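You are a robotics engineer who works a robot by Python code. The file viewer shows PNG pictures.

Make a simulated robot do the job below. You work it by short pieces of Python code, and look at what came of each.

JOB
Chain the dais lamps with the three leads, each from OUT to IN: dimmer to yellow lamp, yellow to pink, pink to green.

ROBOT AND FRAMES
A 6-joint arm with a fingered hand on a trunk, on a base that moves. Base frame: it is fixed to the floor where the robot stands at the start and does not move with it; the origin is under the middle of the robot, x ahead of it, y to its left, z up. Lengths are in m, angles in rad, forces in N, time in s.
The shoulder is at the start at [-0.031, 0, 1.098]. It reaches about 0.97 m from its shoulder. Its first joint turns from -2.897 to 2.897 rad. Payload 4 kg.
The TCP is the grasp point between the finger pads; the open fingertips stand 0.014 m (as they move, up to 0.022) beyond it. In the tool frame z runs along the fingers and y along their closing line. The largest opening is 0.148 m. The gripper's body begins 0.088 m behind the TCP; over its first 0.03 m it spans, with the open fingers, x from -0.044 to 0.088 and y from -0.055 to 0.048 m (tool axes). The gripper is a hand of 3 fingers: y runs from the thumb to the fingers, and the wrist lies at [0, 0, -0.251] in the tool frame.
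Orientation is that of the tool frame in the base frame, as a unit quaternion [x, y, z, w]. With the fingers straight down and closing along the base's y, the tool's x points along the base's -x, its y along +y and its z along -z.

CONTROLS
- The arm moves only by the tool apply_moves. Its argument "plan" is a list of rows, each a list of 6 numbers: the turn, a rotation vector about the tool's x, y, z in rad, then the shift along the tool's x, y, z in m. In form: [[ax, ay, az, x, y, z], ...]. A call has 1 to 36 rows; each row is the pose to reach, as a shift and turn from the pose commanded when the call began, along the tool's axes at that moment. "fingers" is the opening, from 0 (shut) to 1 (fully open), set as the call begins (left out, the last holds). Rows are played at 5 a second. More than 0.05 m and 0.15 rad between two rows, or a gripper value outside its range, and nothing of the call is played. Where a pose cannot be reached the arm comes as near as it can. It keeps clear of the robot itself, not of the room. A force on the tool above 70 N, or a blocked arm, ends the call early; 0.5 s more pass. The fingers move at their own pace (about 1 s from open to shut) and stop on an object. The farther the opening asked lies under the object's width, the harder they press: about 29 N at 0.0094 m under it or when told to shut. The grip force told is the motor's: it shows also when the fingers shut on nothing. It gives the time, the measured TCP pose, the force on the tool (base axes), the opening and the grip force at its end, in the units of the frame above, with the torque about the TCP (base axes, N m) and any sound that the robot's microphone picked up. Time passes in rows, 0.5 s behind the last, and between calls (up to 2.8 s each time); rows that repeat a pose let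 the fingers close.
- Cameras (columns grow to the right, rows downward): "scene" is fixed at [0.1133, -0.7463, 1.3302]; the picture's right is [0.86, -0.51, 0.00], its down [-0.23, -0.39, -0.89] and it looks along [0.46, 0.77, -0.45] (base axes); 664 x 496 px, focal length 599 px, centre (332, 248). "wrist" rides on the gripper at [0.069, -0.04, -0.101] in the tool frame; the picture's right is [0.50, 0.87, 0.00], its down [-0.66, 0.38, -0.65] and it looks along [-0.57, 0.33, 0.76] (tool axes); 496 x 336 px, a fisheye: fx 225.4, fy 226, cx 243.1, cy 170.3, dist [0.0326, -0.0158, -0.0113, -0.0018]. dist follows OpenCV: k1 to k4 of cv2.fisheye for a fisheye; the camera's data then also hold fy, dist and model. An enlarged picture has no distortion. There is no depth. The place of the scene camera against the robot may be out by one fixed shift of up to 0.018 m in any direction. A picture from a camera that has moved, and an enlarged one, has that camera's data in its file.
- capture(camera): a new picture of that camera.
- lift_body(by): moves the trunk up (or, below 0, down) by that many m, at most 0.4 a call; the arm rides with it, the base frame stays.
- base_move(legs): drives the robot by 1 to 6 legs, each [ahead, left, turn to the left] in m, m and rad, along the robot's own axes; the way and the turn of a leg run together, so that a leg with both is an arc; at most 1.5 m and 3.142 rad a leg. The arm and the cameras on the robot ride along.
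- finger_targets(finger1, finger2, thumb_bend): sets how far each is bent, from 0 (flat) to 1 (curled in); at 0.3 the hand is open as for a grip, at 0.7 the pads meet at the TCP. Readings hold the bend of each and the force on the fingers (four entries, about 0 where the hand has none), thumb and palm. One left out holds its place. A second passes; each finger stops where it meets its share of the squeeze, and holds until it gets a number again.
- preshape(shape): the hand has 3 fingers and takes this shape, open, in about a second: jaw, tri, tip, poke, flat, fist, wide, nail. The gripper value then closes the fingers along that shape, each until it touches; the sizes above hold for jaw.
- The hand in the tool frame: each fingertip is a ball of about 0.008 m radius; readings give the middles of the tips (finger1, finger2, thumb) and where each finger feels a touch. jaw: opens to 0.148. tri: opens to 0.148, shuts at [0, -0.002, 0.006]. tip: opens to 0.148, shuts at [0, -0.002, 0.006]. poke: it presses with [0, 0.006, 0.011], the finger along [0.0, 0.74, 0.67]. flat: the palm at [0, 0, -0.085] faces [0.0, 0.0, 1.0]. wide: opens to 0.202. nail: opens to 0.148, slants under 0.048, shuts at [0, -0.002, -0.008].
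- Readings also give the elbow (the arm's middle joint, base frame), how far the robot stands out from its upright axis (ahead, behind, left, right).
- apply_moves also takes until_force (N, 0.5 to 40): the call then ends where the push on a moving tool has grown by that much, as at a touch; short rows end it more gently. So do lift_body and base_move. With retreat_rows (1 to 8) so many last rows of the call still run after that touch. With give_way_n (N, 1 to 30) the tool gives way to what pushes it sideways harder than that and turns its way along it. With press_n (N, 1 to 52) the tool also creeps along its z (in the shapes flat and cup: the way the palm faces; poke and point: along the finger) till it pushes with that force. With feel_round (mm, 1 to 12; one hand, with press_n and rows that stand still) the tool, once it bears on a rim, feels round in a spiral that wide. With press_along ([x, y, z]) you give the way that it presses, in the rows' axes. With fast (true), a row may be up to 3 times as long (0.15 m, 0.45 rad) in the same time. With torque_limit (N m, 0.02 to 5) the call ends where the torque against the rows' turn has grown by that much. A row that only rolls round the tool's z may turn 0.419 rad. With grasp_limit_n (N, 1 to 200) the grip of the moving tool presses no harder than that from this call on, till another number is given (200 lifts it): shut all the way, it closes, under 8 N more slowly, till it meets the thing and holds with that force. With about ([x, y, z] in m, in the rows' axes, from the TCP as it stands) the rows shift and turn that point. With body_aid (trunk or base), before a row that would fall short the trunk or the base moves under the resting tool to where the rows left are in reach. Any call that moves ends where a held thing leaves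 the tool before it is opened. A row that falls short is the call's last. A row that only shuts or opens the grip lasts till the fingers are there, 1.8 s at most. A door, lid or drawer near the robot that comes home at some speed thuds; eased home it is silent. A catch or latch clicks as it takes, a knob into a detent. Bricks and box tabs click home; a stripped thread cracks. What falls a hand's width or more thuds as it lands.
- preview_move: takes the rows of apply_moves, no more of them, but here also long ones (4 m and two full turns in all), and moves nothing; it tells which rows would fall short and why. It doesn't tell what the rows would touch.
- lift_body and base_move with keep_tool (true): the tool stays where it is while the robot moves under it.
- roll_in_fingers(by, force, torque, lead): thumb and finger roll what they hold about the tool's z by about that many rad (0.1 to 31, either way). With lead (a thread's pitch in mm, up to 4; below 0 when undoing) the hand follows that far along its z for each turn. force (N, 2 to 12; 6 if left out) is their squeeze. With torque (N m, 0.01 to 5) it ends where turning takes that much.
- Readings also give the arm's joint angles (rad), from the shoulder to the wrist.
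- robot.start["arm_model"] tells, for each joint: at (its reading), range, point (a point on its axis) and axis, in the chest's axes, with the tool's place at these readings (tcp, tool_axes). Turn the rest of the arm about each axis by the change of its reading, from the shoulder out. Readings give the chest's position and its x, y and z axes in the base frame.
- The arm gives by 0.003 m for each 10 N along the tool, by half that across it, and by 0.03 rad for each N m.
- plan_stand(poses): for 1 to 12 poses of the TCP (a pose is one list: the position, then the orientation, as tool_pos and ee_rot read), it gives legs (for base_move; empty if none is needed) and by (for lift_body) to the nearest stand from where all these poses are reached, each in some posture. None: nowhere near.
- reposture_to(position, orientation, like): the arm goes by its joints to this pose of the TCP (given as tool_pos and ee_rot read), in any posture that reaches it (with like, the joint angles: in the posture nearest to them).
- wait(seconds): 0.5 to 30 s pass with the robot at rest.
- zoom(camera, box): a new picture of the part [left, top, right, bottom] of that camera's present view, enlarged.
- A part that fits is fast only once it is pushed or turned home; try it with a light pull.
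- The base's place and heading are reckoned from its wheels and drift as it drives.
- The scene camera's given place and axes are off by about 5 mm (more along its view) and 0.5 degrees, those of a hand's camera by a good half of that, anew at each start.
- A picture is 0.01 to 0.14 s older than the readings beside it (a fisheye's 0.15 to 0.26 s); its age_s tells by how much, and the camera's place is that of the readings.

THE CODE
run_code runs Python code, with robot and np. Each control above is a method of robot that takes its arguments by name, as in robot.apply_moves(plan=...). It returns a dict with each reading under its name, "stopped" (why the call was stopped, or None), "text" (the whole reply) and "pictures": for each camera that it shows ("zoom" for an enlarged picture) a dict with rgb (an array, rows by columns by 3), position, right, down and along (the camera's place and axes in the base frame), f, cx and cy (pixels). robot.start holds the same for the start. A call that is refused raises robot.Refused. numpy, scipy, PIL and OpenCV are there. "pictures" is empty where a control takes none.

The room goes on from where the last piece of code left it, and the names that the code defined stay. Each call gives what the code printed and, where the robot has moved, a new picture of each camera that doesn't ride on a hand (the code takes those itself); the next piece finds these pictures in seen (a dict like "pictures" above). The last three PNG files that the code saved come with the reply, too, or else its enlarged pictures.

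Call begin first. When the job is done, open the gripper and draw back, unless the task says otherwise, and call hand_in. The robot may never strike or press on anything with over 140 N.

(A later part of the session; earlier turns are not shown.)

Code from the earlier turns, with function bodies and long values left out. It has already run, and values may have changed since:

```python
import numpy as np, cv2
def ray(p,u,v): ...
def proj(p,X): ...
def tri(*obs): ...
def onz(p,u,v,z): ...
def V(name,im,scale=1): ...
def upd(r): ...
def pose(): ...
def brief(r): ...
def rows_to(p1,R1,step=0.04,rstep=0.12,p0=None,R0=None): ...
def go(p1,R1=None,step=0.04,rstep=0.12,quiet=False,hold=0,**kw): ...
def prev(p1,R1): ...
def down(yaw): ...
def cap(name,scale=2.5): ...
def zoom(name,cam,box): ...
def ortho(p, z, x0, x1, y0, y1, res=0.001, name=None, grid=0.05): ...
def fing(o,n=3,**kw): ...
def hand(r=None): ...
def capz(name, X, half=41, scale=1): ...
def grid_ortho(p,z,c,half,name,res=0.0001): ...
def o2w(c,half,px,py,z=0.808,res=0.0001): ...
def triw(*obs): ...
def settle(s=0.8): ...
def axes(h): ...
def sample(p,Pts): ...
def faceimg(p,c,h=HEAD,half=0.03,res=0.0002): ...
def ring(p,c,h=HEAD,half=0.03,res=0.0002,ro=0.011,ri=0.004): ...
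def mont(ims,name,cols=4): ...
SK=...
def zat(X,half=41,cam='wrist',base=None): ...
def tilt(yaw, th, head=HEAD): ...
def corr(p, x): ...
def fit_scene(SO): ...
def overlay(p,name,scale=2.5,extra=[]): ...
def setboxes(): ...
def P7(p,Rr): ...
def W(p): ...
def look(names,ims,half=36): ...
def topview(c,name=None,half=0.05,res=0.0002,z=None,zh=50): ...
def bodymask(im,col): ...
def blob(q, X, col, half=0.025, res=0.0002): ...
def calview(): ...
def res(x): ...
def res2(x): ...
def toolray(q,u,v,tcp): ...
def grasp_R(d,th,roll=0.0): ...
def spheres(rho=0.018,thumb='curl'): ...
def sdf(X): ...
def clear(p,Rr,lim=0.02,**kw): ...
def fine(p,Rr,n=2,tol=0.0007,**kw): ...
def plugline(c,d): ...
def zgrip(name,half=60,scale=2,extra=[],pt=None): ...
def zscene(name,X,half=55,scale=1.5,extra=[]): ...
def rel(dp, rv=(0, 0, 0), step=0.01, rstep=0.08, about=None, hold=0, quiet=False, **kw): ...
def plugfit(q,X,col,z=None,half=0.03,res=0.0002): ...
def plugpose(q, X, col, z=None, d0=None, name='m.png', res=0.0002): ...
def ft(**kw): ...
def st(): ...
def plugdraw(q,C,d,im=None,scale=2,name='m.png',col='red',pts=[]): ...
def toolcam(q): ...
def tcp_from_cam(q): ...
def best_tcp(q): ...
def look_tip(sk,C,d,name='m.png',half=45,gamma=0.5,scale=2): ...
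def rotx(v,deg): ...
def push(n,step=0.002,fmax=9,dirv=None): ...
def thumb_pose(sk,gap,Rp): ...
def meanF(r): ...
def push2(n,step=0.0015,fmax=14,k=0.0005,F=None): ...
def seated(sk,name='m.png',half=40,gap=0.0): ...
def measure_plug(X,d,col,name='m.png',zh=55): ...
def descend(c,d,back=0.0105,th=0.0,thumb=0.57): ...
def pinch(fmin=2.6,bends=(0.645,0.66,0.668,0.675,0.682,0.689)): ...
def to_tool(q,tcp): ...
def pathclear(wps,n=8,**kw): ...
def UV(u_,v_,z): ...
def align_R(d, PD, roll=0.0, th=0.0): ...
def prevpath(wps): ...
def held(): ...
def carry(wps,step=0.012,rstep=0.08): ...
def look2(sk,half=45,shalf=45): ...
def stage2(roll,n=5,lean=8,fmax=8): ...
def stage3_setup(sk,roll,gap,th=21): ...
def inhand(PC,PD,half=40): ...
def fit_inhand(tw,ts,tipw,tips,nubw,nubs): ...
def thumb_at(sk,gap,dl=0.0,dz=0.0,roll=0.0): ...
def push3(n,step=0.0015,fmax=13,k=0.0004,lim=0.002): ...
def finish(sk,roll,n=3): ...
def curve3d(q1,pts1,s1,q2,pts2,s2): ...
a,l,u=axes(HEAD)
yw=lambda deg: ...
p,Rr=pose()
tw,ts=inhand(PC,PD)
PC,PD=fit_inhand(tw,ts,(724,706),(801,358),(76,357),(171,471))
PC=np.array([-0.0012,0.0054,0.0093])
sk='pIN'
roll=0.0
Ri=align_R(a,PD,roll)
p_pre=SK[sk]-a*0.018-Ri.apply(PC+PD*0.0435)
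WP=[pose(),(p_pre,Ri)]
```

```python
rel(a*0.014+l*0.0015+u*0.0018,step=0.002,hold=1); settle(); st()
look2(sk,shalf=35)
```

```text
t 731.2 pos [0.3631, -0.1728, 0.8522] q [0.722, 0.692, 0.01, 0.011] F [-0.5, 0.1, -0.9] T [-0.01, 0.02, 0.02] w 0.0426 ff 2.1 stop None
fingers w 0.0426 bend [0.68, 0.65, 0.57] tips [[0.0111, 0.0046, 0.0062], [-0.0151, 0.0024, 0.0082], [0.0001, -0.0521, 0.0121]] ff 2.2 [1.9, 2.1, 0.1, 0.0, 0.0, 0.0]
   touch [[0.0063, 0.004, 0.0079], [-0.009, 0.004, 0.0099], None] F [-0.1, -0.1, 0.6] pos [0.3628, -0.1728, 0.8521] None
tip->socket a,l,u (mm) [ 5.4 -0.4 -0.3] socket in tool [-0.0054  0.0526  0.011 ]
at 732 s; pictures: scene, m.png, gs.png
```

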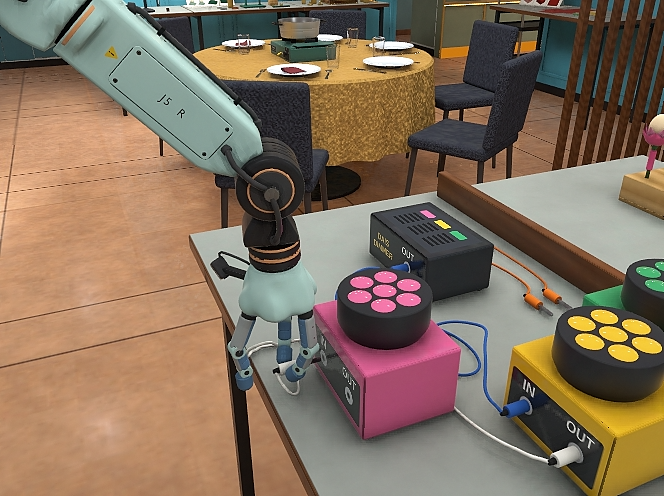

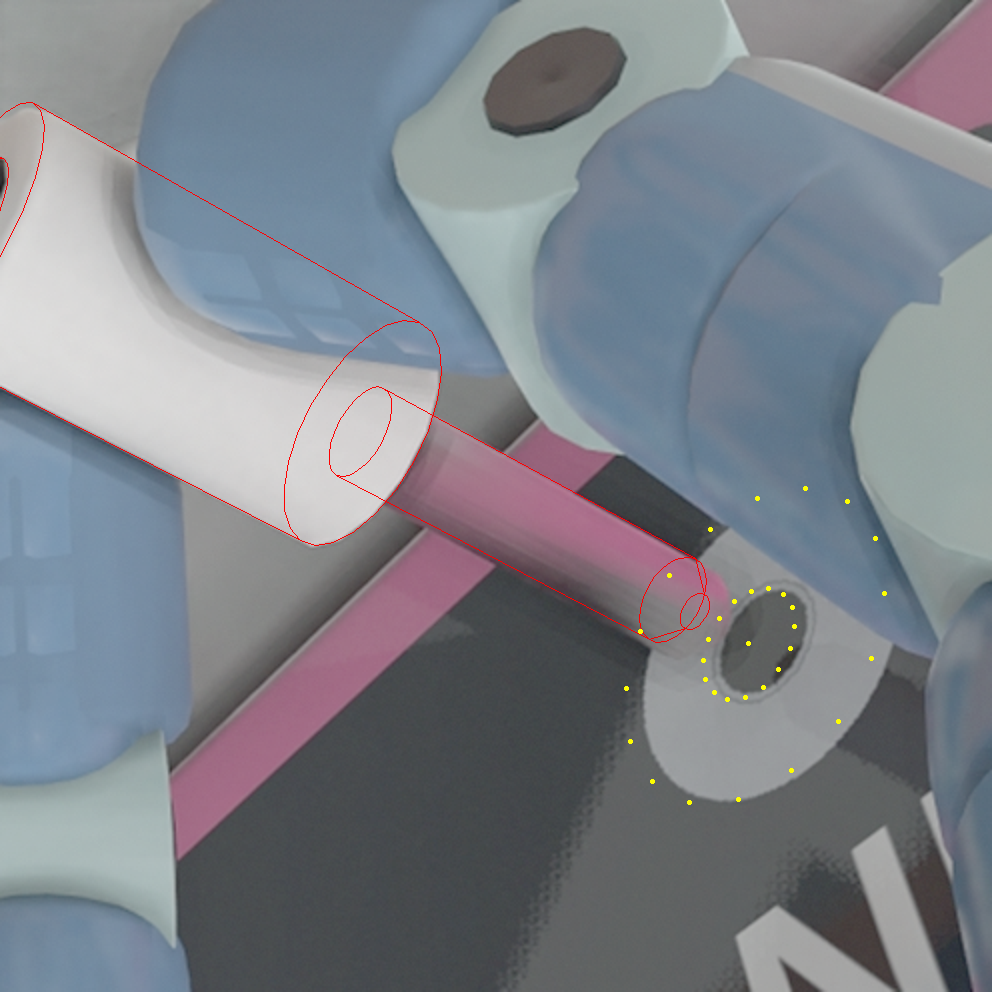

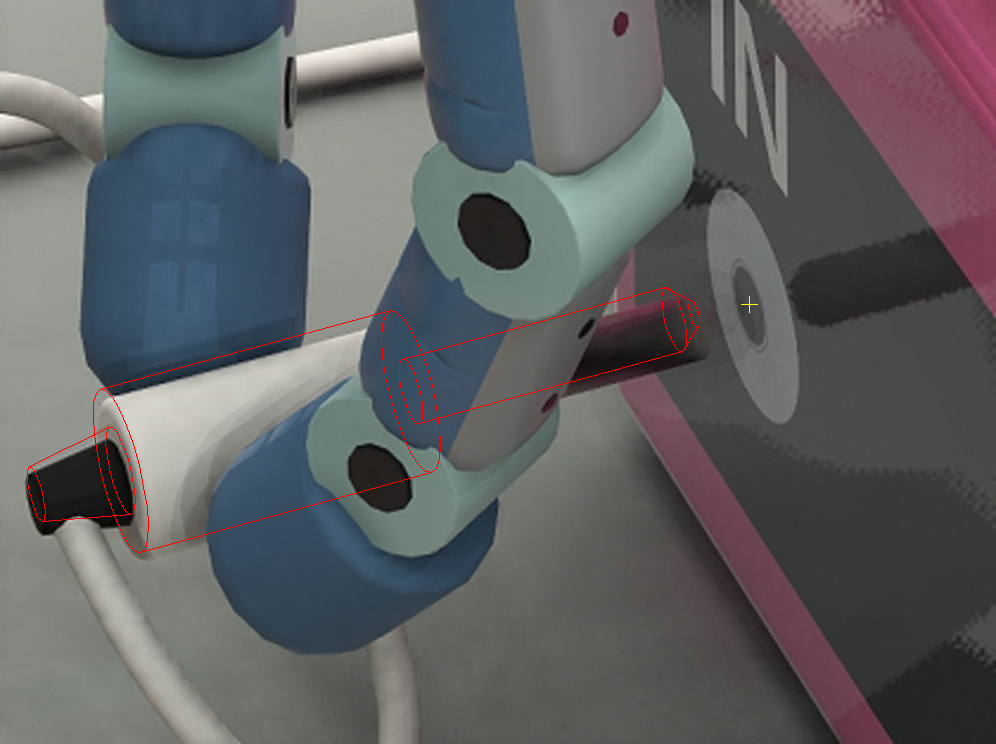

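```python
r=rel(a*0.014+u*0.0005+l*0.0002,step=0.001,until_force=2.0); settle(); st()
look2(sk,shalf=35)
```

```text
t 735.4 pos [0.3765, -0.1729, 0.8545] q [0.722, 0.692, 0.01, 0.011] F [-1.3, 0.6, 0.4] T [0.02, 0.01, -0.02] w 0.0425 ff 1.5 stop None
fingers w 0.0425 bend [0.68, 0.65, 0.57] tips [[0.0125, 0.0043, 0.0061], [-0.0151, 0.0024, 0.0082], [0.0001, -0.0521, 0.0121]] ff 2.1 [2.0, 1.8, 0.1, 0.1, 0.0, 0.1]
   touch [[0.0056, 0.0042, 0.0084], [-0.0086, 0.0034, 0.0101], None] F [-0.2, 0.7, 0.8] pos [0.3764, -0.1729, 0.8543] None
tip->socket a,l,u (mm) [-7.7 -1.4 -2.1] socket in tool [-0.0052  0.0394  0.0124]
at 736 s; pictures: scene, m.png, gs.png
```

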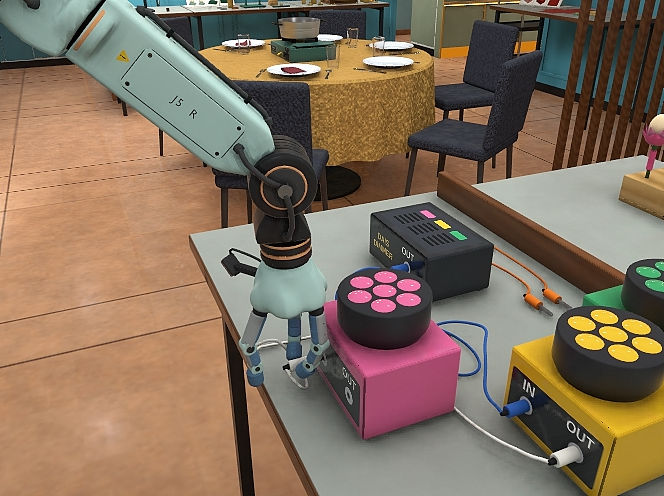

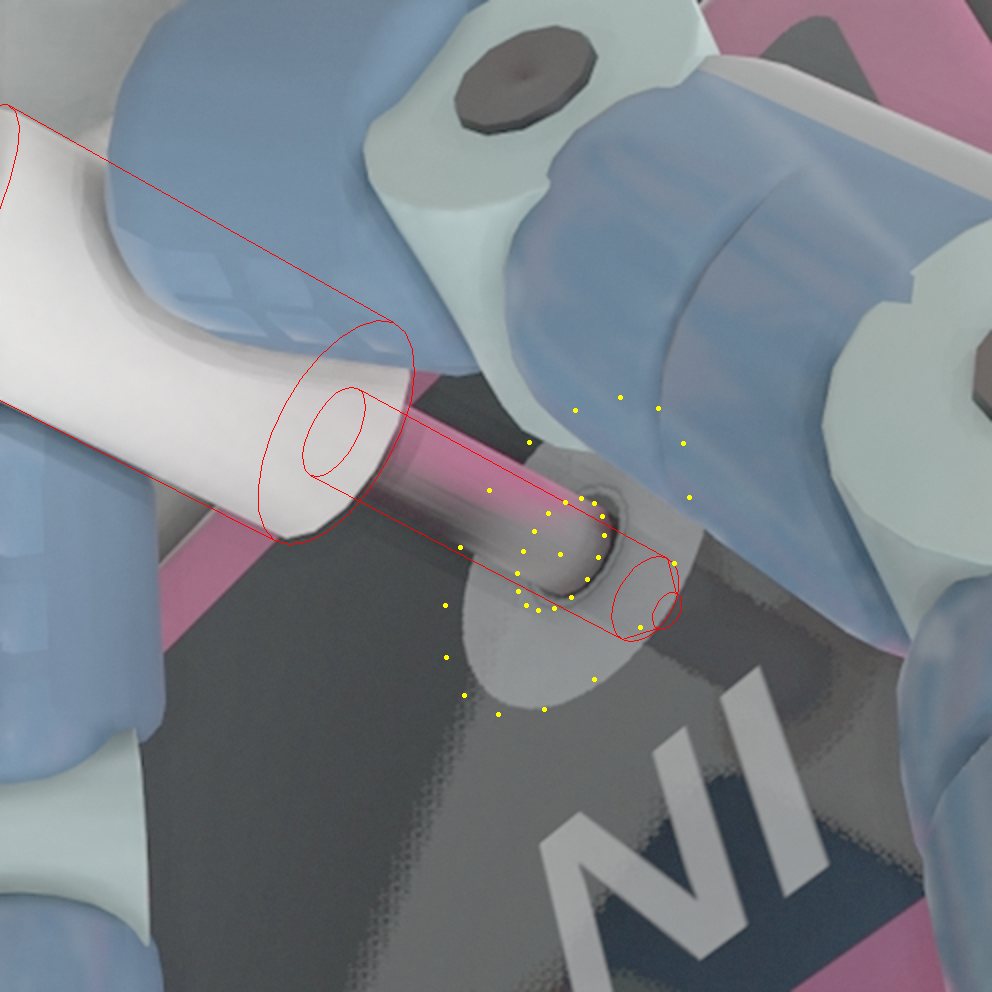

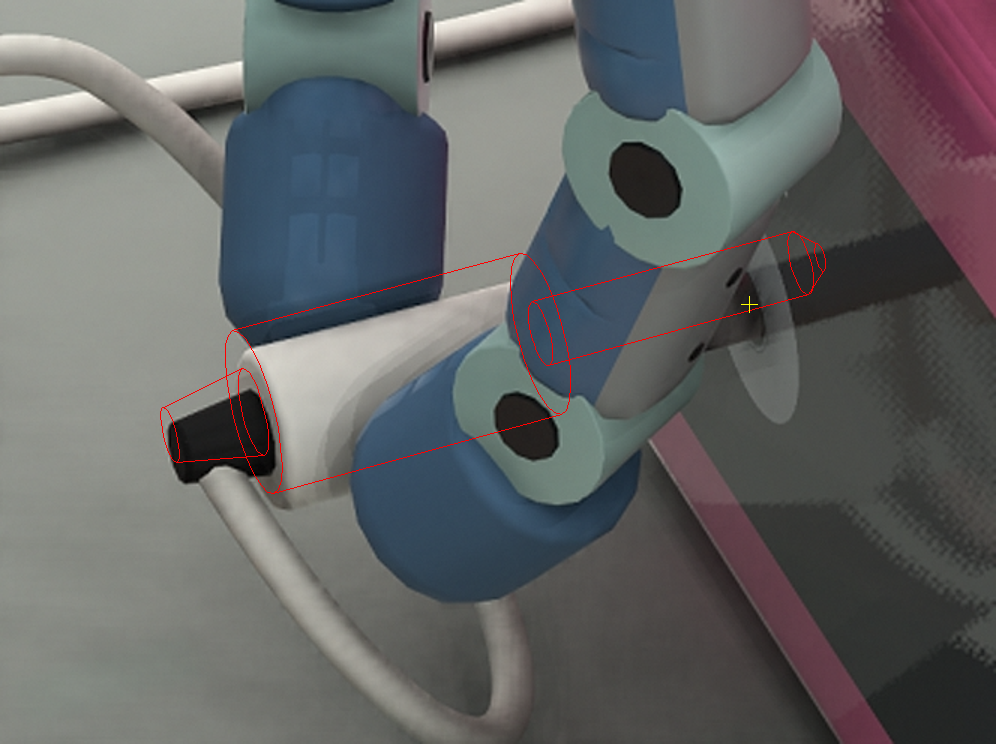

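```python
r=rel([0,0,0],rv=-l*np.radians(10),rstep=0.02,about=[-0.001,0.004,0.009],quiet=True); st()
for b in [0.58,0.595,0.61,0.622,0.635,0.648,0.66]:
    r=ft(thumb_bend=b)
    if r['finger forces'][4]>0.5: break
settle()
zgrip('g2'); zscene('gs',SK[sk]-a*0.035,half=45)
```

```text
fingers w 0.0426 bend [0.68, 0.66, 0.57] tips [[0.0113, 0.0042, 0.0066], [-0.0149, 0.0025, 0.0079], [0.0001, -0.0521, 0.0121]] ff 2.0 [1.8, 1.9, 0.0, 0.0, 0.0, 0.0]
   touch [[0.0052, 0.003, 0.0076], [-0.0086, 0.0026, 0.0085], None] F [0.2, -0.5, -0.2] pos [0.3754, -0.1738, 0.8522] None
fingers w 0.0335 bend [0.68, 0.66, 0.57] tips [[0.0117, 0.0045, 0.0063], [-0.0149, 0.0025, 0.0079], [0.0, -0.0427, 0.0109]] ff 1.9 [1.8, 1.7, 0.1, 0.0, 0.0, 0.1]
   touch [[0.0057, 0.0028, 0.0071], [-0.0081, 0.0015, 0.0088], None] F [-0.5, 0.2, -0.5] pos [0.3754, -0.1736, 0.8522] None
fingers w 0.0218 bend [0.68, 0.67, 0.59] tips [[0.0106, 0.0036, 0.0066], [-0.0148, 0.0003, 0.0075], [-0.0002, -0.0311, 0.0073]] ff 1.7 [2.0, 1.8, 0.1, 0.0, 0.1, 0.1]
   touch [[0.0059, 0.0029, 0.0081], [-0.0079, 0.0008, 0.0094], None] F [0.1, 1.3, -0.9] pos [0.3754, -0.1735, 0.8522] None
fingers w 0.0165 bend [0.68, 0.67, 0.61] tips [[0.013, 0.0042, 0.006], [-0.0143, -0.0001, 0.0069], [-0.0003, -0.0253, 0.0062]] ff 2.1 [2.0, 2.0, 0.1, 0.0, 0.2, 0.0]
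   touch [[0.0058, 0.0029, 0.007], [-0.0087, -0.0005, 0.009], None] F [0.5, 0.4, -0.1] pos [0.3754, -0.1736, 0.8522] None
fingers w 0.0144 bend [0.68, 0.67, 0.63] tips [[0.0109, 0.0051, 0.0064], [-0.0139, -0.0008, 0.0067], [0.0001, -0.0218, 0.0063]] ff 3.5 [2.6, 2.0, 0.0, 0.1, 2.4, 0.1]
   touch [[0.0064, 0.0041, 0.0092], [-0.0079, -0.0011, 0.0092], [-0.0008, -0.0162, 0.0067]] F [-1.5, 0.2, 0.1] pos [0.3749, -0.1735, 0.8524] None
at 743 s; pictures: scene, g2.png, gs.png
```

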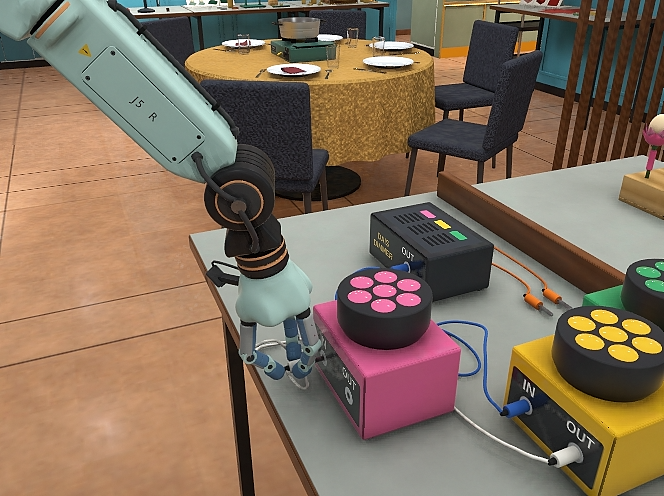

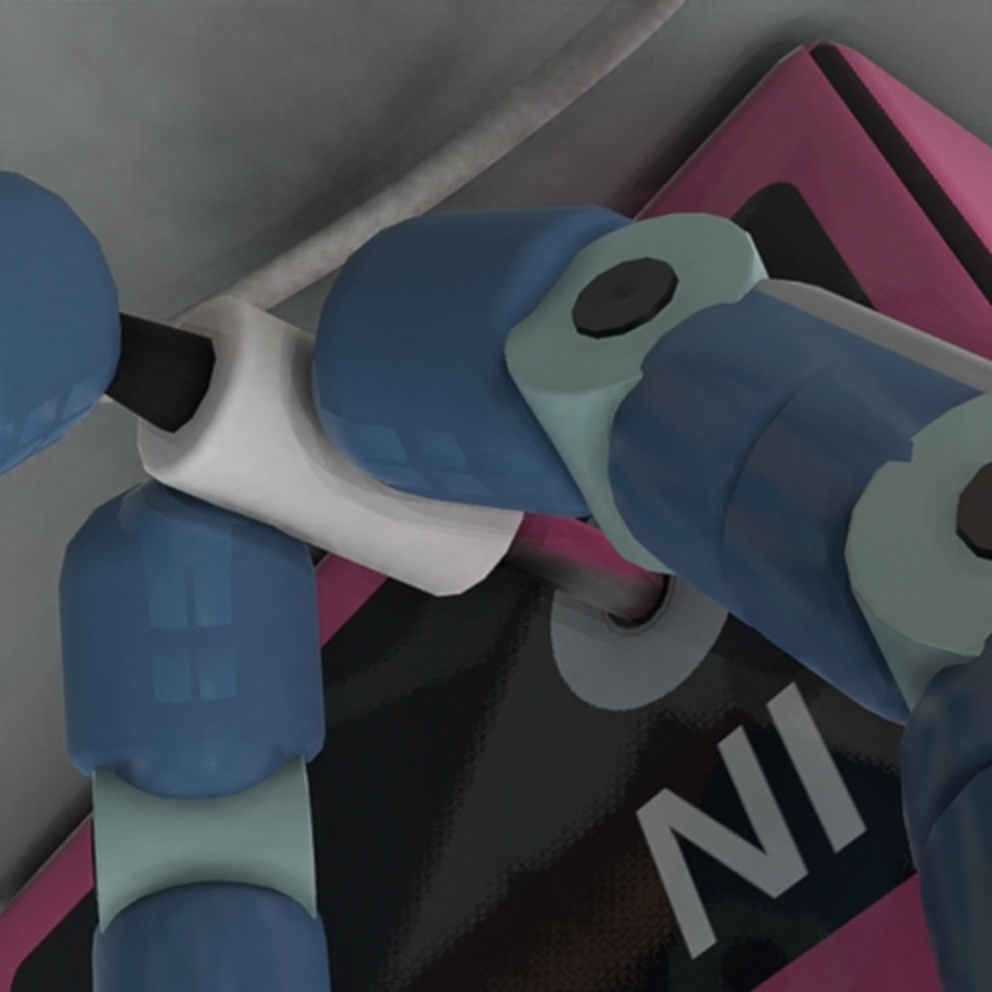

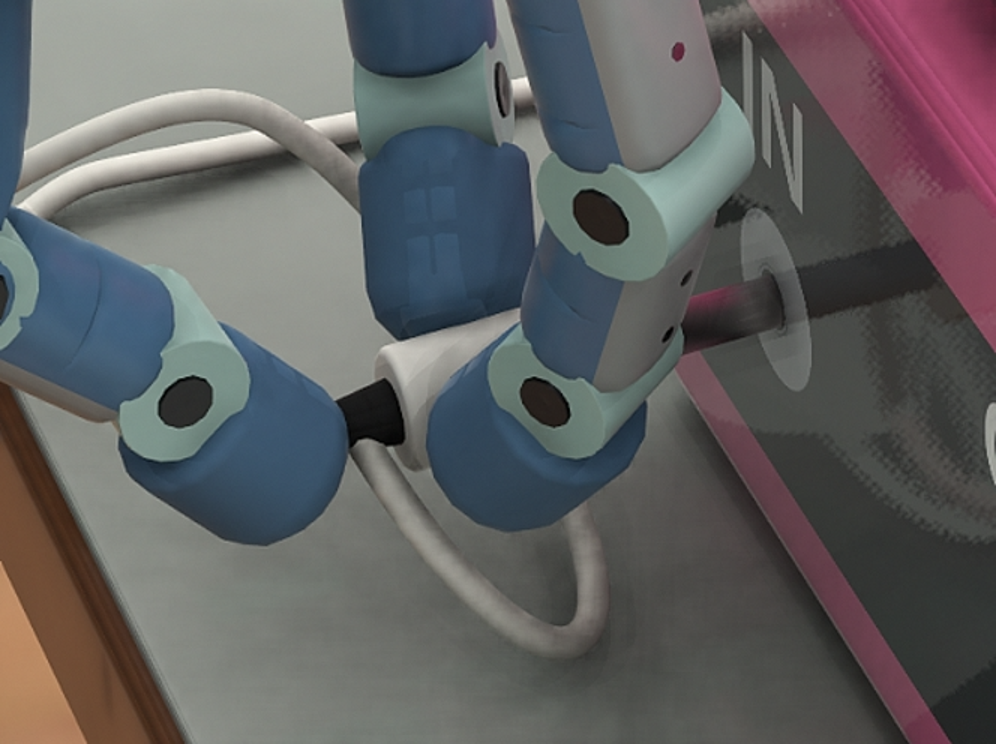

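```python
print(clear(*pose(),rho=0.014,thumb=0.022))
r=push2(5,fmax=8); settle()
print(clear(*pose(),rho=0.014,thumb=0.022))
zgrip('g2'); zscene('gs',SK[sk]-a*0.035,half=45)
```

```text
{'f2-p': 0.012, 'f1-p': 0.0192}
step 1.5 tcp u 0.3943 z 0.8524 thumb u 0.3739 z 0.8422 F [-1.1  0.   0.1] ff [2.2, 1.9, 1.3] touch [[0.0054, 0.004, 0.0094], [-0.0081, -0.0012, 0.0091], [-0.0013, -0.0169, 0.0075]] [] None
step 1.5 tcp u 0.3962 z 0.8516 thumb u 0.3753 z 0.8398 F [-3.1  0.   0.5] ff [1.8, 1.7, 3.5] touch [[0.0045, 0.0041, 0.0088], [-0.0078, -0.0005, 0.009], [-0.0008, -0.0173, 0.0083]] [] None
step 1.5 tcp u 0.3970 z 0.8532 thumb u 0.3760 z 0.8414 F [-4.2  0.2 -0. ] ff [1.9, 1.7, 3.9] touch [[0.0046, 0.0038, 0.0092], [-0.0082, -0.0016, 0.01], [-0.0006, -0.0176, 0.0083]] [] None
step 1.5 tcp u 0.3998 z 0.8525 thumb u 0.3771 z 0.8419 F [-3.6  0.3  0.7] ff [2.1, 2.3, 2.3] touch [[0.0051, 0.0031, 0.0094], [-0.0085, -0.0017, 0.0085], [-0.0009, -0.0177, 0.0064]] [] None
step 1.5 tcp u 0.4015 z 0.8543 thumb u 0.3788 z 0.8437 F [-3.4 -0.1  0.7] ff [2.1, 2.1, 2.6] touch [[0.0052, 0.0031, 0.0087], [-0.008, -0.002, 0.0089], [-0.0016, -0.0183, 0.0071]] [] None
{'f2-p': 0.0047, 'f1-p': 0.0116, 'palm-p': 0.0137}
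at 750 s; pictures: scene, g2.png, gs.png
```

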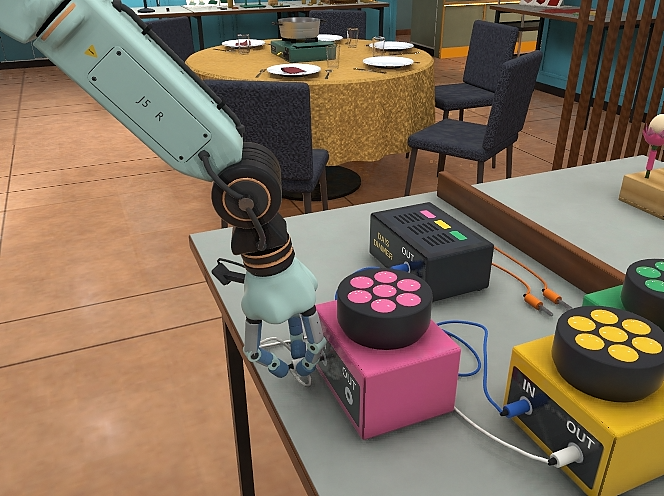

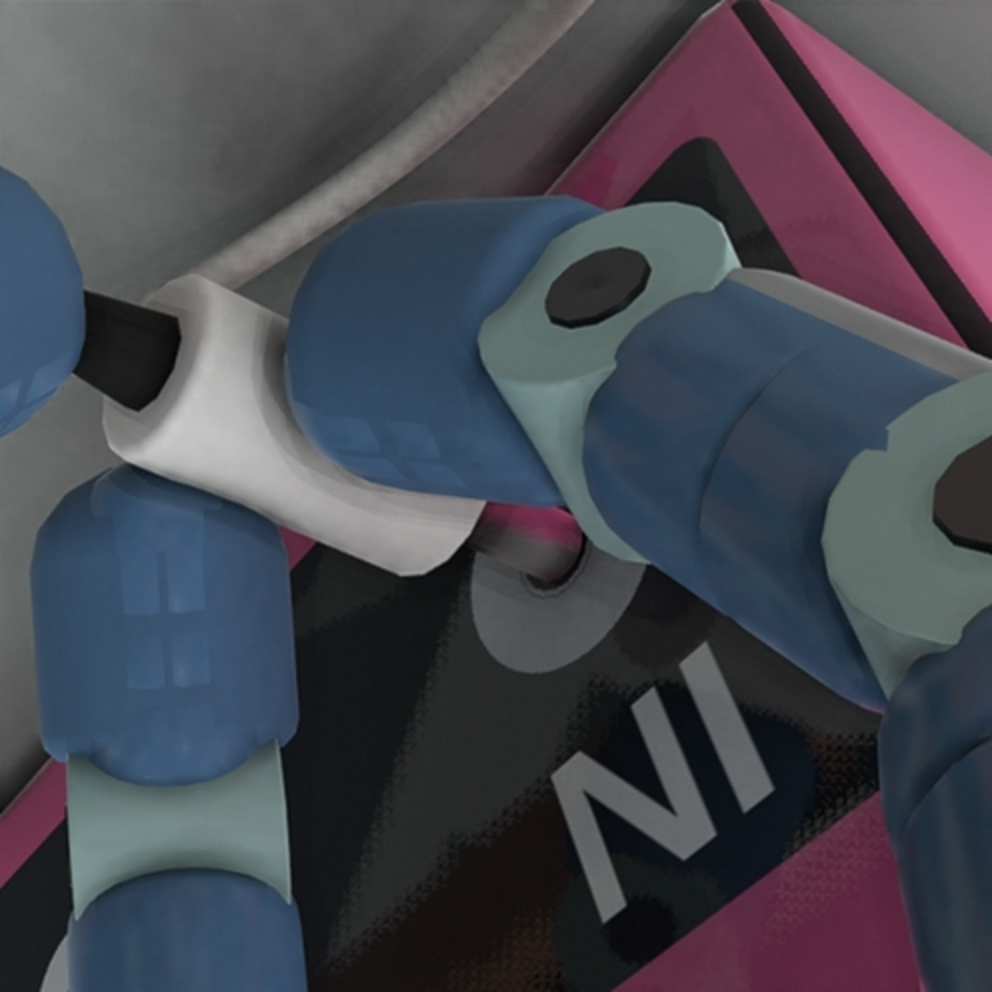

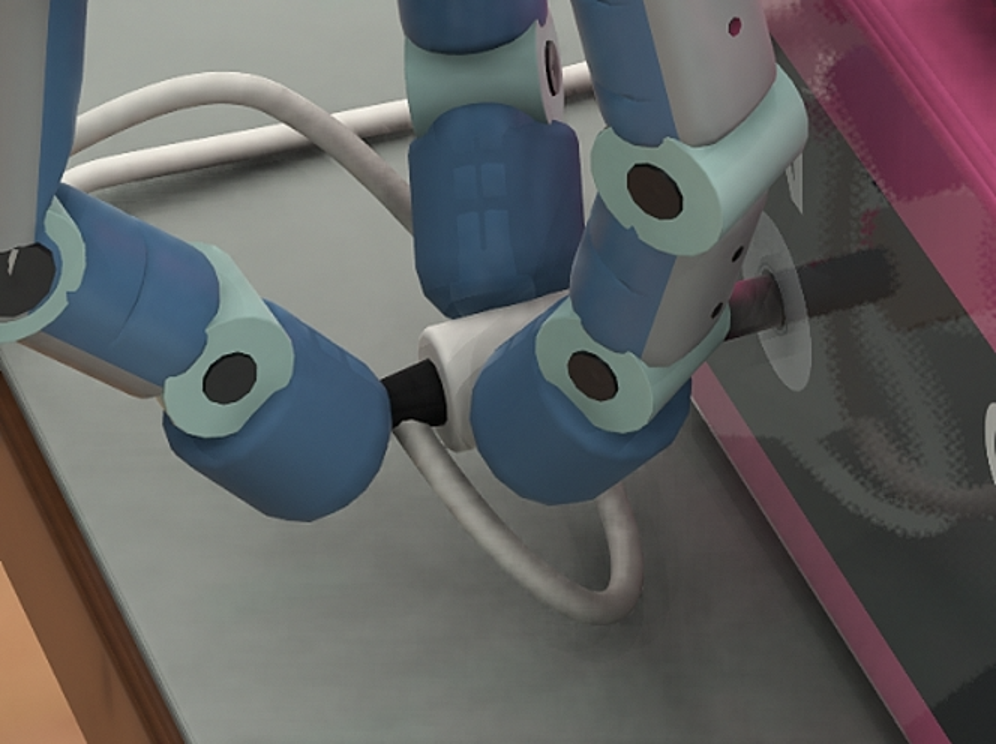

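```python
r=push2(2,fmax=8)
stage3_setup(sk,roll,0.012)
thumb_at(sk,0.016,dl=0,dz=-0.0005,roll=roll)
zgrip('g2'); zscene('gs',SK[sk]-a*0.035,half=45)
```

```text
step 1.5 tcp u 0.4031 z 0.8550 thumb u 0.3804 z 0.8444 F [-2.9  0.3  0.1] ff [2.3, 1.8, 2.5] touch [[0.005, 0.0027, 0.0091], [-0.0076, -0.0021, 0.0089], [-0.0009, -0.0179, 0.0076]] [] None
step 1.5 tcp u 0.4031 z 0.8538 thumb u 0.3804 z 0.8432 F [-3.1 -0.1  0.1] ff [1.9, 2.1, 2.6] touch [[0.0052, 0.0031, 0.0097], [-0.0081, -0.0019, 0.01], [-0.0009, -0.0176, 0.0069]] [] None
fingers w 0.0265 bend [0.63, 0.64, 0.59] tips [[0.0187, 0.0107, 0.005], [-0.0167, 0.009, 0.0064], [0.0002, -0.0274, 0.0065]] ff 0.1 [0.0, 0.0, 0.0, 0.1, 0.1, 0.0]
   touch None F [-1.1, 0.1, 0.8] pos [0.3841, -0.1731, 0.8532] None
clear {} {'f2-p': 0.0068, 'f1-p': 0.0068}
fingers w 0.0167 bend [0.62, 0.62, 0.67] tips [[0.0206, 0.0119, 0.0067], [-0.0191, 0.0112, 0.0059], [0.0005, -0.0137, 0.0064]] ff 0.0 [0.1, 0.0, 0.1, 0.1, 0.0, 0.0]
   touch None F [-0.2, 1.1, -0.8] pos [0.3666, -0.1756, 0.8557] None
thumb move [ 0.9  1.3 -3.3]
fingers w 0.0167 bend [0.62, 0.62, 0.67] tips [[0.0206, 0.0119, 0.0067], [-0.0191, 0.0112, 0.0059], [0.0005, -0.0137, 0.0064]] ff 0.2 [0.0, 0.0, 0.0, 0.1, 0.0, 0.0]
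   touch None F [0.4, -0.1, -0.3] pos [0.3674, -0.172, 0.8509] None
at 760 s; pictures: scene, g2.png, gs.png
```

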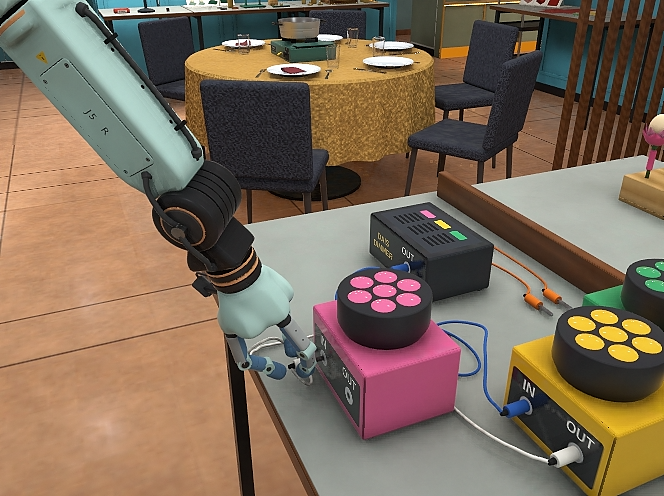

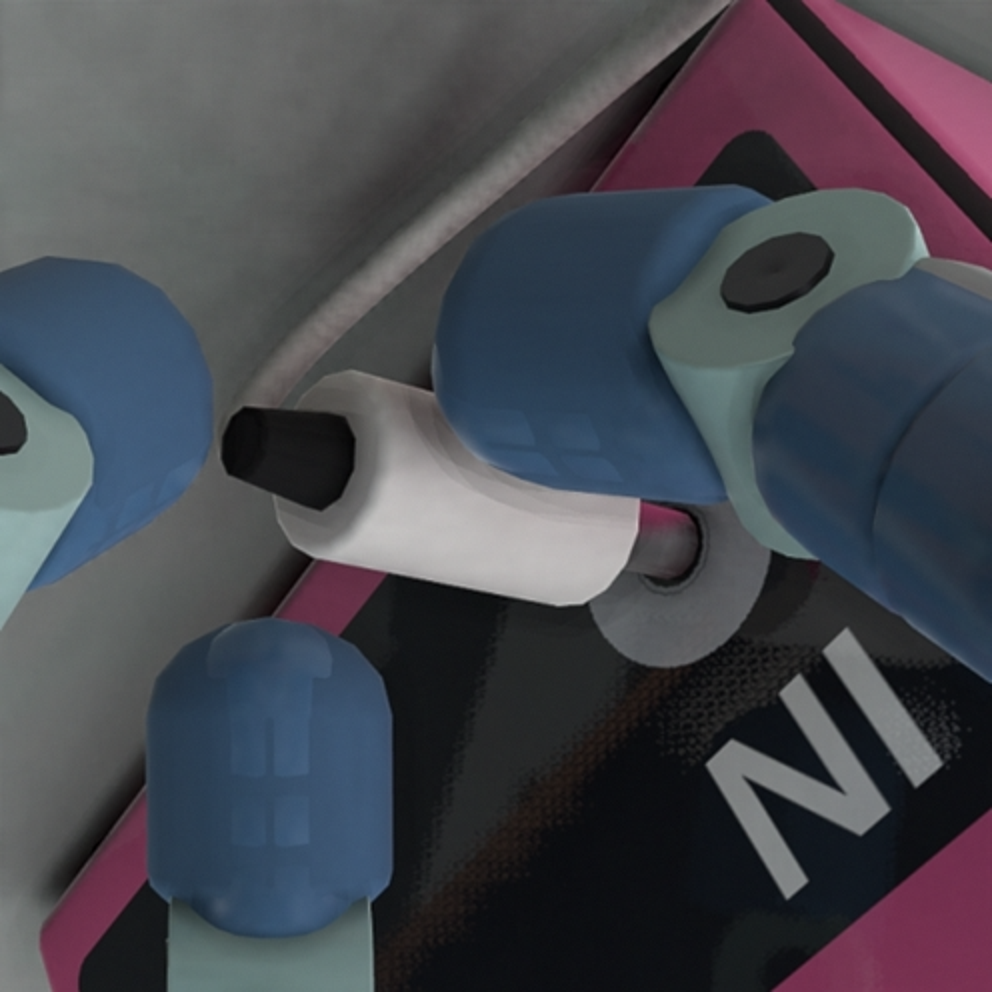

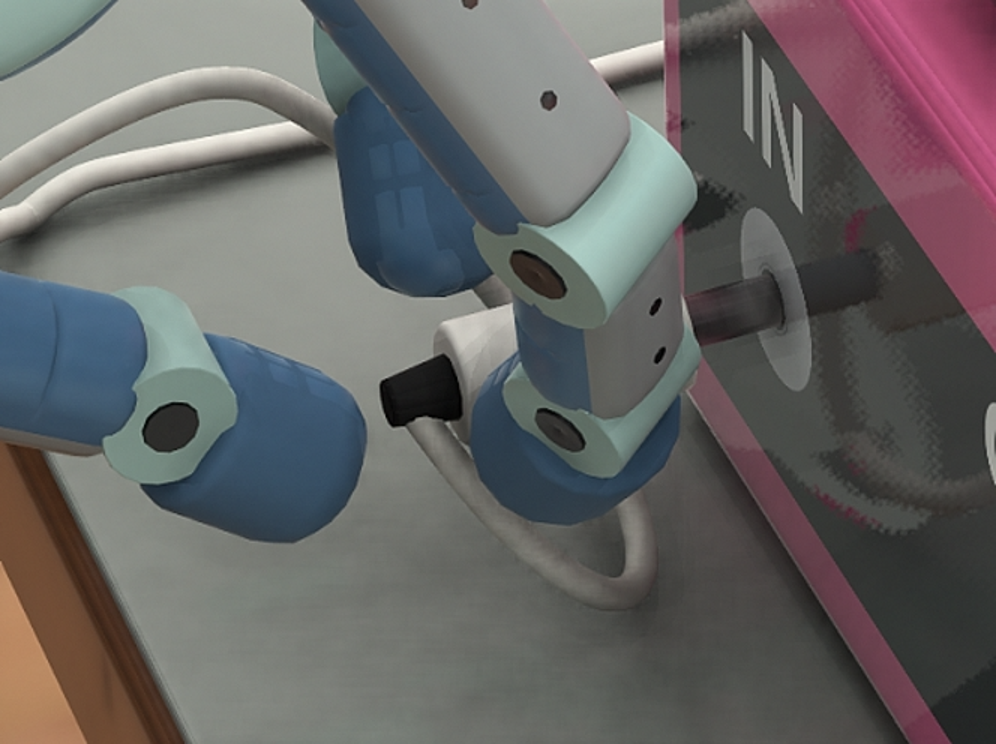

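```python
rel(u*0.0012,hold=1,quiet=True)
r=push3(15)
settle()
zgrip('g2'); zscene('gs',SK[sk]-a*0.035,half=45)
```

```text
step 1.5 cum [-0.   0.1] thumb u 0.3773 z 0.8419 F [-0.  -0.1 -0.5] ff [0.0, 0.1, 0.0] tip [0.0005, -0.0137, 0.0064] touch None [] None
step 1.5 cum [-0.1 -0.1] thumb u 0.3792 z 0.8418 F [-0.1 -0.3  0.2] ff [0.2, 0.0, 0.0] tip [0.0005, -0.0137, 0.0064] touch None [] None
step 1.5 cum [-0.2 -0. ] thumb u 0.3794 z 0.8424 F [-0.7 -0.3  0.2] ff [0.0, 0.0, 0.5] tip [0.0001, -0.0148, 0.006] touch [None, None, [0.0002, -0.007, 0.0084]] [] None
step 1.5 cum [-0.3  0. ] thumb u 0.3812 z 0.8432 F [-1.6 -0.3  0.1] ff [0.1, 0.0, 1.5] tip [-0.0002, -0.0132, 0.006] touch [None, None, [-0.0002, -0.0065, 0.0088]] [] None
step 1.5 cum [-0.4  0.1] thumb u 0.3808 z 0.8416 F [-4.6 -0.1  0.6] ff [0.1, 0.0, 4.2] tip [0.0002, -0.0132, 0.0063] touch [None, None, [-0.0002, -0.0066, 0.0088]] [] None
step 1.5 cum [-0.5  0.3] thumb u 0.3835 z 0.8451 F [-4.2 -0.4  0.4] ff [0.0, 0.1, 8.7] tip [0.0003, -0.0107, 0.0054] touch [None, None, [0.0, -0.0056, 0.0074]] [] None
step 1.5 cum [-0.6  0.4] thumb u 0.3830 z 0.8425 F [-3.2 -0.1  1.9] ff [0.0, 0.0, 8.6] tip [0.0007, -0.0134, 0.0081] touch [None, None, [0.0004, -0.0084, 0.0107]] [] None
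step 1.5 cum [-0.6  1.2] thumb u 0.3835 z 0.8427 F [-7.   0.2  1.4] ff [0.0, 0.0, 7.7] tip [0.0001, -0.015, 0.0066] touch [None, None, [0.0002, -0.0104, 0.0097]] [] None
step 1.5 cum [-0.5  1.8] thumb u 0.3850 z 0.8445 F [-9.7 -0.5  1.4] ff [0.1, 0.1, 9.1] tip [-0.0003, -0.0154, 0.0061] touch [None, None, [-0.0003, -0.0111, 0.009]] [] None
step 1.5 cum [-0.7  2. ] thumb u 0.3830 z 0.8436 F [-11.3  -0.3   1.8] ff [0.1, 0.0, 10.7] tip [-0.0002, -0.0173, 0.0074] touch [None, None, [0.0004, -0.0115, 0.0081]] [] None
step 1.5 cum [-0.8  2. ] thumb u 0.3835 z 0.8436 F [-12.4  -0.9   2.8] ff [0.0, 0.1, 11.6] tip [-0.0002, -0.0173, 0.0074] touch [None, None, [0.0, -0.0119, 0.0096]] [] None
step 0.0 cum [-1.2  2. ] thumb u 0.3844 z 0.8422 F [-12.2  -0.3   2.7] ff [0.1, 0.0, 11.6] tip [-0.0002, -0.0173, 0.0074] touch [None, None, [0.0004, -0.0121, 0.0089]] [] None
step 0.0 cum [-1.3  2. ] thumb u 0.3844 z 0.8422 F [-12.2  -0.4   3. ] ff [0.0, 0.0, 11.4] tip [-0.0002, -0.0173, 0.0074] touch [None, None, [-0.0002, -0.0121, 0.0091]] [] None
step 0.0 cum [-1.4  2. ] thumb u 0.3840 z 0.8440 F [-12.    0.3   1.9] ff [0.1, 0.1, 11.1] tip [0.0003, -0.0173, 0.0077] touch [None, None, [0.0003, -0.0123, 0.009]] [] None
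at 779 s; pictures: scene, g2.png, gs.png
```

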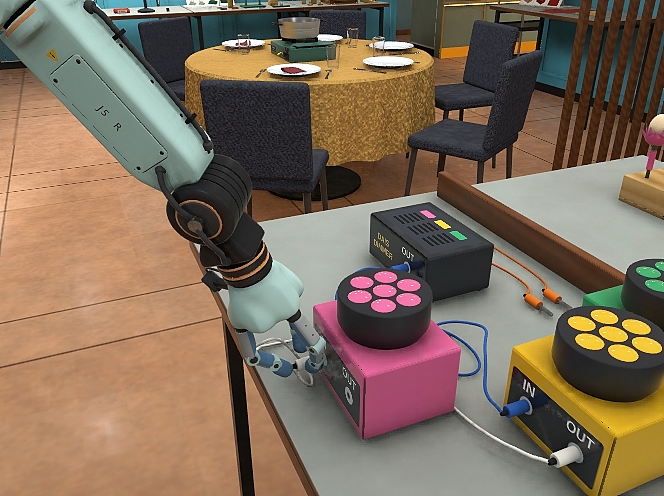

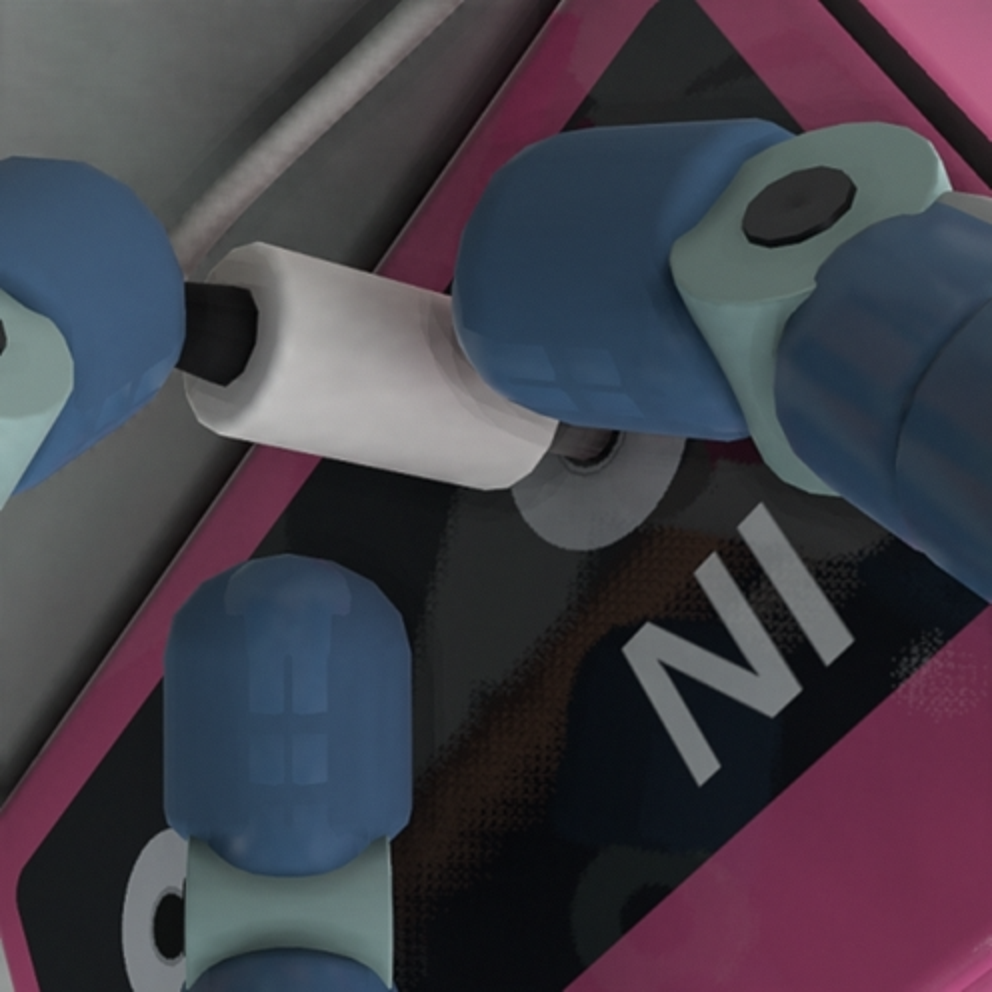

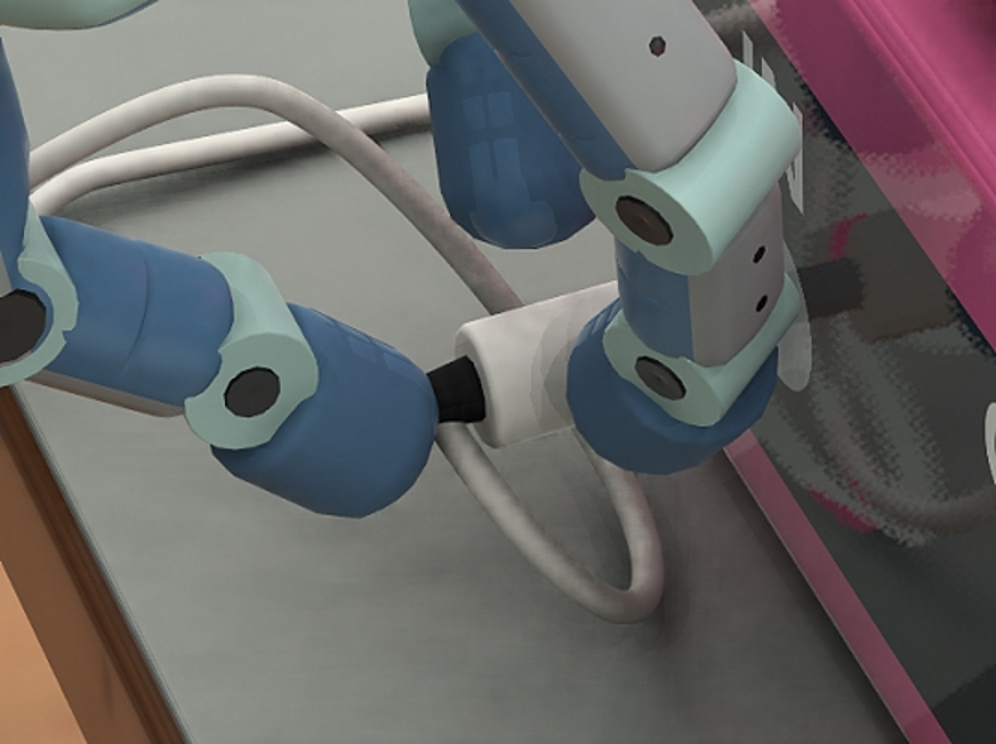

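```python
def show(r):
    F=meanF(r); p,Rr=pose(); th=p+Rr.apply(r['fingertips'][2])
    extra=[s for s in r['text'].split('\n') if 'heard' in s]
    print('thumb u %.4f z %.4f'%(th@a,th[2]),'F',F.round(1),'ff',[r['finger forces'][k_] for k_ in(0,1,4)],'tip',r['fingertips'][2],'touch',r.get('touch'),extra,r['stopped']); return F,bool(extra)
for i in range(5):
    r=rel(u*0.0006,step=0.001,hold=3,quiet=True); F,sn=show(r)
    if sn or F[2]<0.6: break
settle()
zscene('gs',SK[sk]-a*0.035,half=45)
```

```text
thumb u 0.3840 z 0.8440 F [-12.1   0.8   2.4] ff [0.1, 0.1, 11.2] tip [0.0003, -0.0173, 0.0077] touch [None, None, [0.0004, -0.0118, 0.0094]] [] None
thumb u 0.3832 z 0.8438 F [-11.8   1.3   1.9] ff [0.0, 0.0, 11.1] tip [-0.0001, -0.0186, 0.0078] touch [None, None, [-0.0001, -0.0129, 0.0092]] [] None
thumb u 0.3831 z 0.8428 F [-11.7   0.    1. ] ff [0.1, 0.0, 10.6] tip [-0.0001, -0.0186, 0.0078] touch [None, None, [-0.0002, -0.0128, 0.0096]] [] None
thumb u 0.3849 z 0.8429 F [-10.8   0.2   0.5] ff [0.0, 0.1, 9.8] tip [-0.0001, -0.0186, 0.0078] touch [None, None, [-0.0003, -0.0127, 0.0096]] [] None
at 783 s; pictures: scene, gs.png
```

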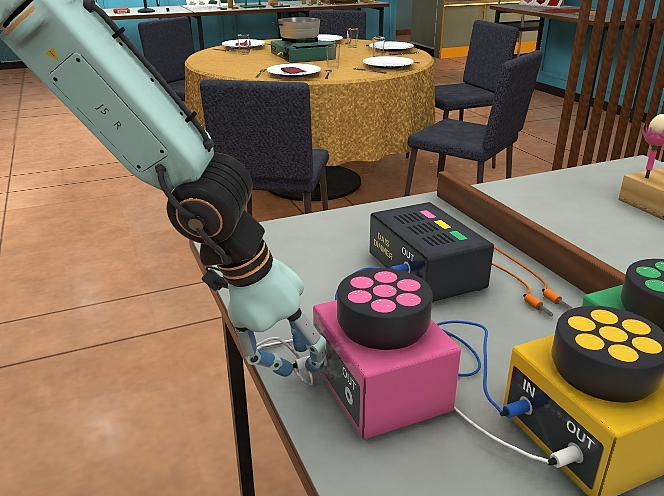

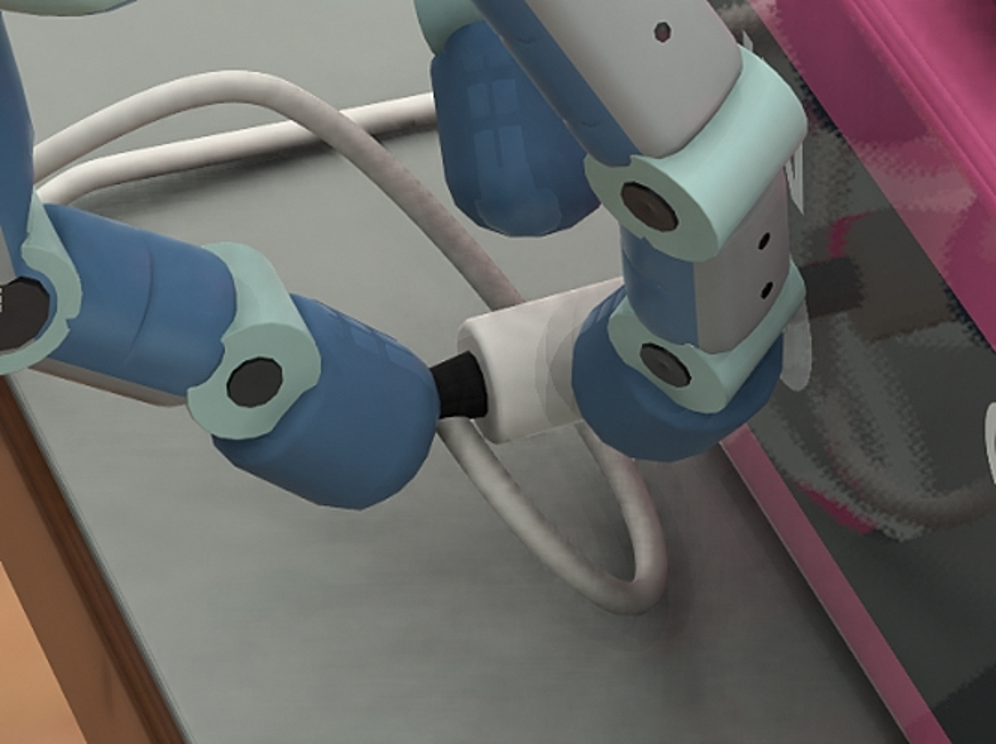

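```python
print(clear(*pose(),rho=0.023,thumb=0.018))
r=push3(6,step=0.001,fmax=15,k=0.0006,lim=0.003)
settle()
print(clear(*pose(),rho=0.023,thumb=0.018))
zgrip('g2'); zscene('gs',SK[sk]-a*0.035,half=45)
```

```text
{'f1-p': 0.0131, 'f2-p': 0.0133}
step 1.0 cum [0.1 0.3] thumb u 0.3851 z 0.8449 F [-11.9   0.5   0.4] ff [0.0, 0.0, 11.2] tip [-0.0001, -0.0186, 0.0078] touch [None, None, [-0.0002, -0.0141, 0.0105]] [] None
step 1.0 cum [0.4 0.5] thumb u 0.3869 z 0.8431 F [-9.6 -0.1  1.4] ff [0.0, 0.0, 9.2] tip [-0.0001, -0.0186, 0.0078] touch [None, None, [0.0001, -0.0133, 0.0103]] [] None
step 1.0 cum [0.4 1.4] thumb u 0.3878 z 0.8451 F [-9.  -0.1  0.1] ff [0.0, 0.0, 8.4] tip [-0.0001, -0.0186, 0.0078] touch [None, None, [0.0, -0.0132, 0.0105]] [] None
step 1.0 cum [0.3 1.4] thumb u 0.3895 z 0.8437 F [-9.  -0.2  0.4] ff [0.0, 0.0, 8.2] tip [-0.0001, -0.0186, 0.0078] touch [None, None, [-0.0001, -0.0131, 0.0102]] [] None
step 1.0 cum [0.2 1.7] thumb u 0.3887 z 0.8455 F [-9.1  0.2  0.1] ff [0.0, 0.1, 8.2] tip [-0.0001, -0.0186, 0.0078] touch [None, None, [0.0001, -0.0129, 0.0105]] [] None
step 1.0 cum [0.4 1.7] thumb u 0.3900 z 0.8451 F [-9.  -0.4 -0.4] ff [0.1, 0.1, 8.4] tip [-0.0001, -0.0186, 0.0078] touch [None, None, [-0.0003, -0.0126, 0.0102]] [] None
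{'f1-p': 0.008, 'f2-p': 0.0081}
at 791 s; pictures: scene, g2.png, gs.png
```

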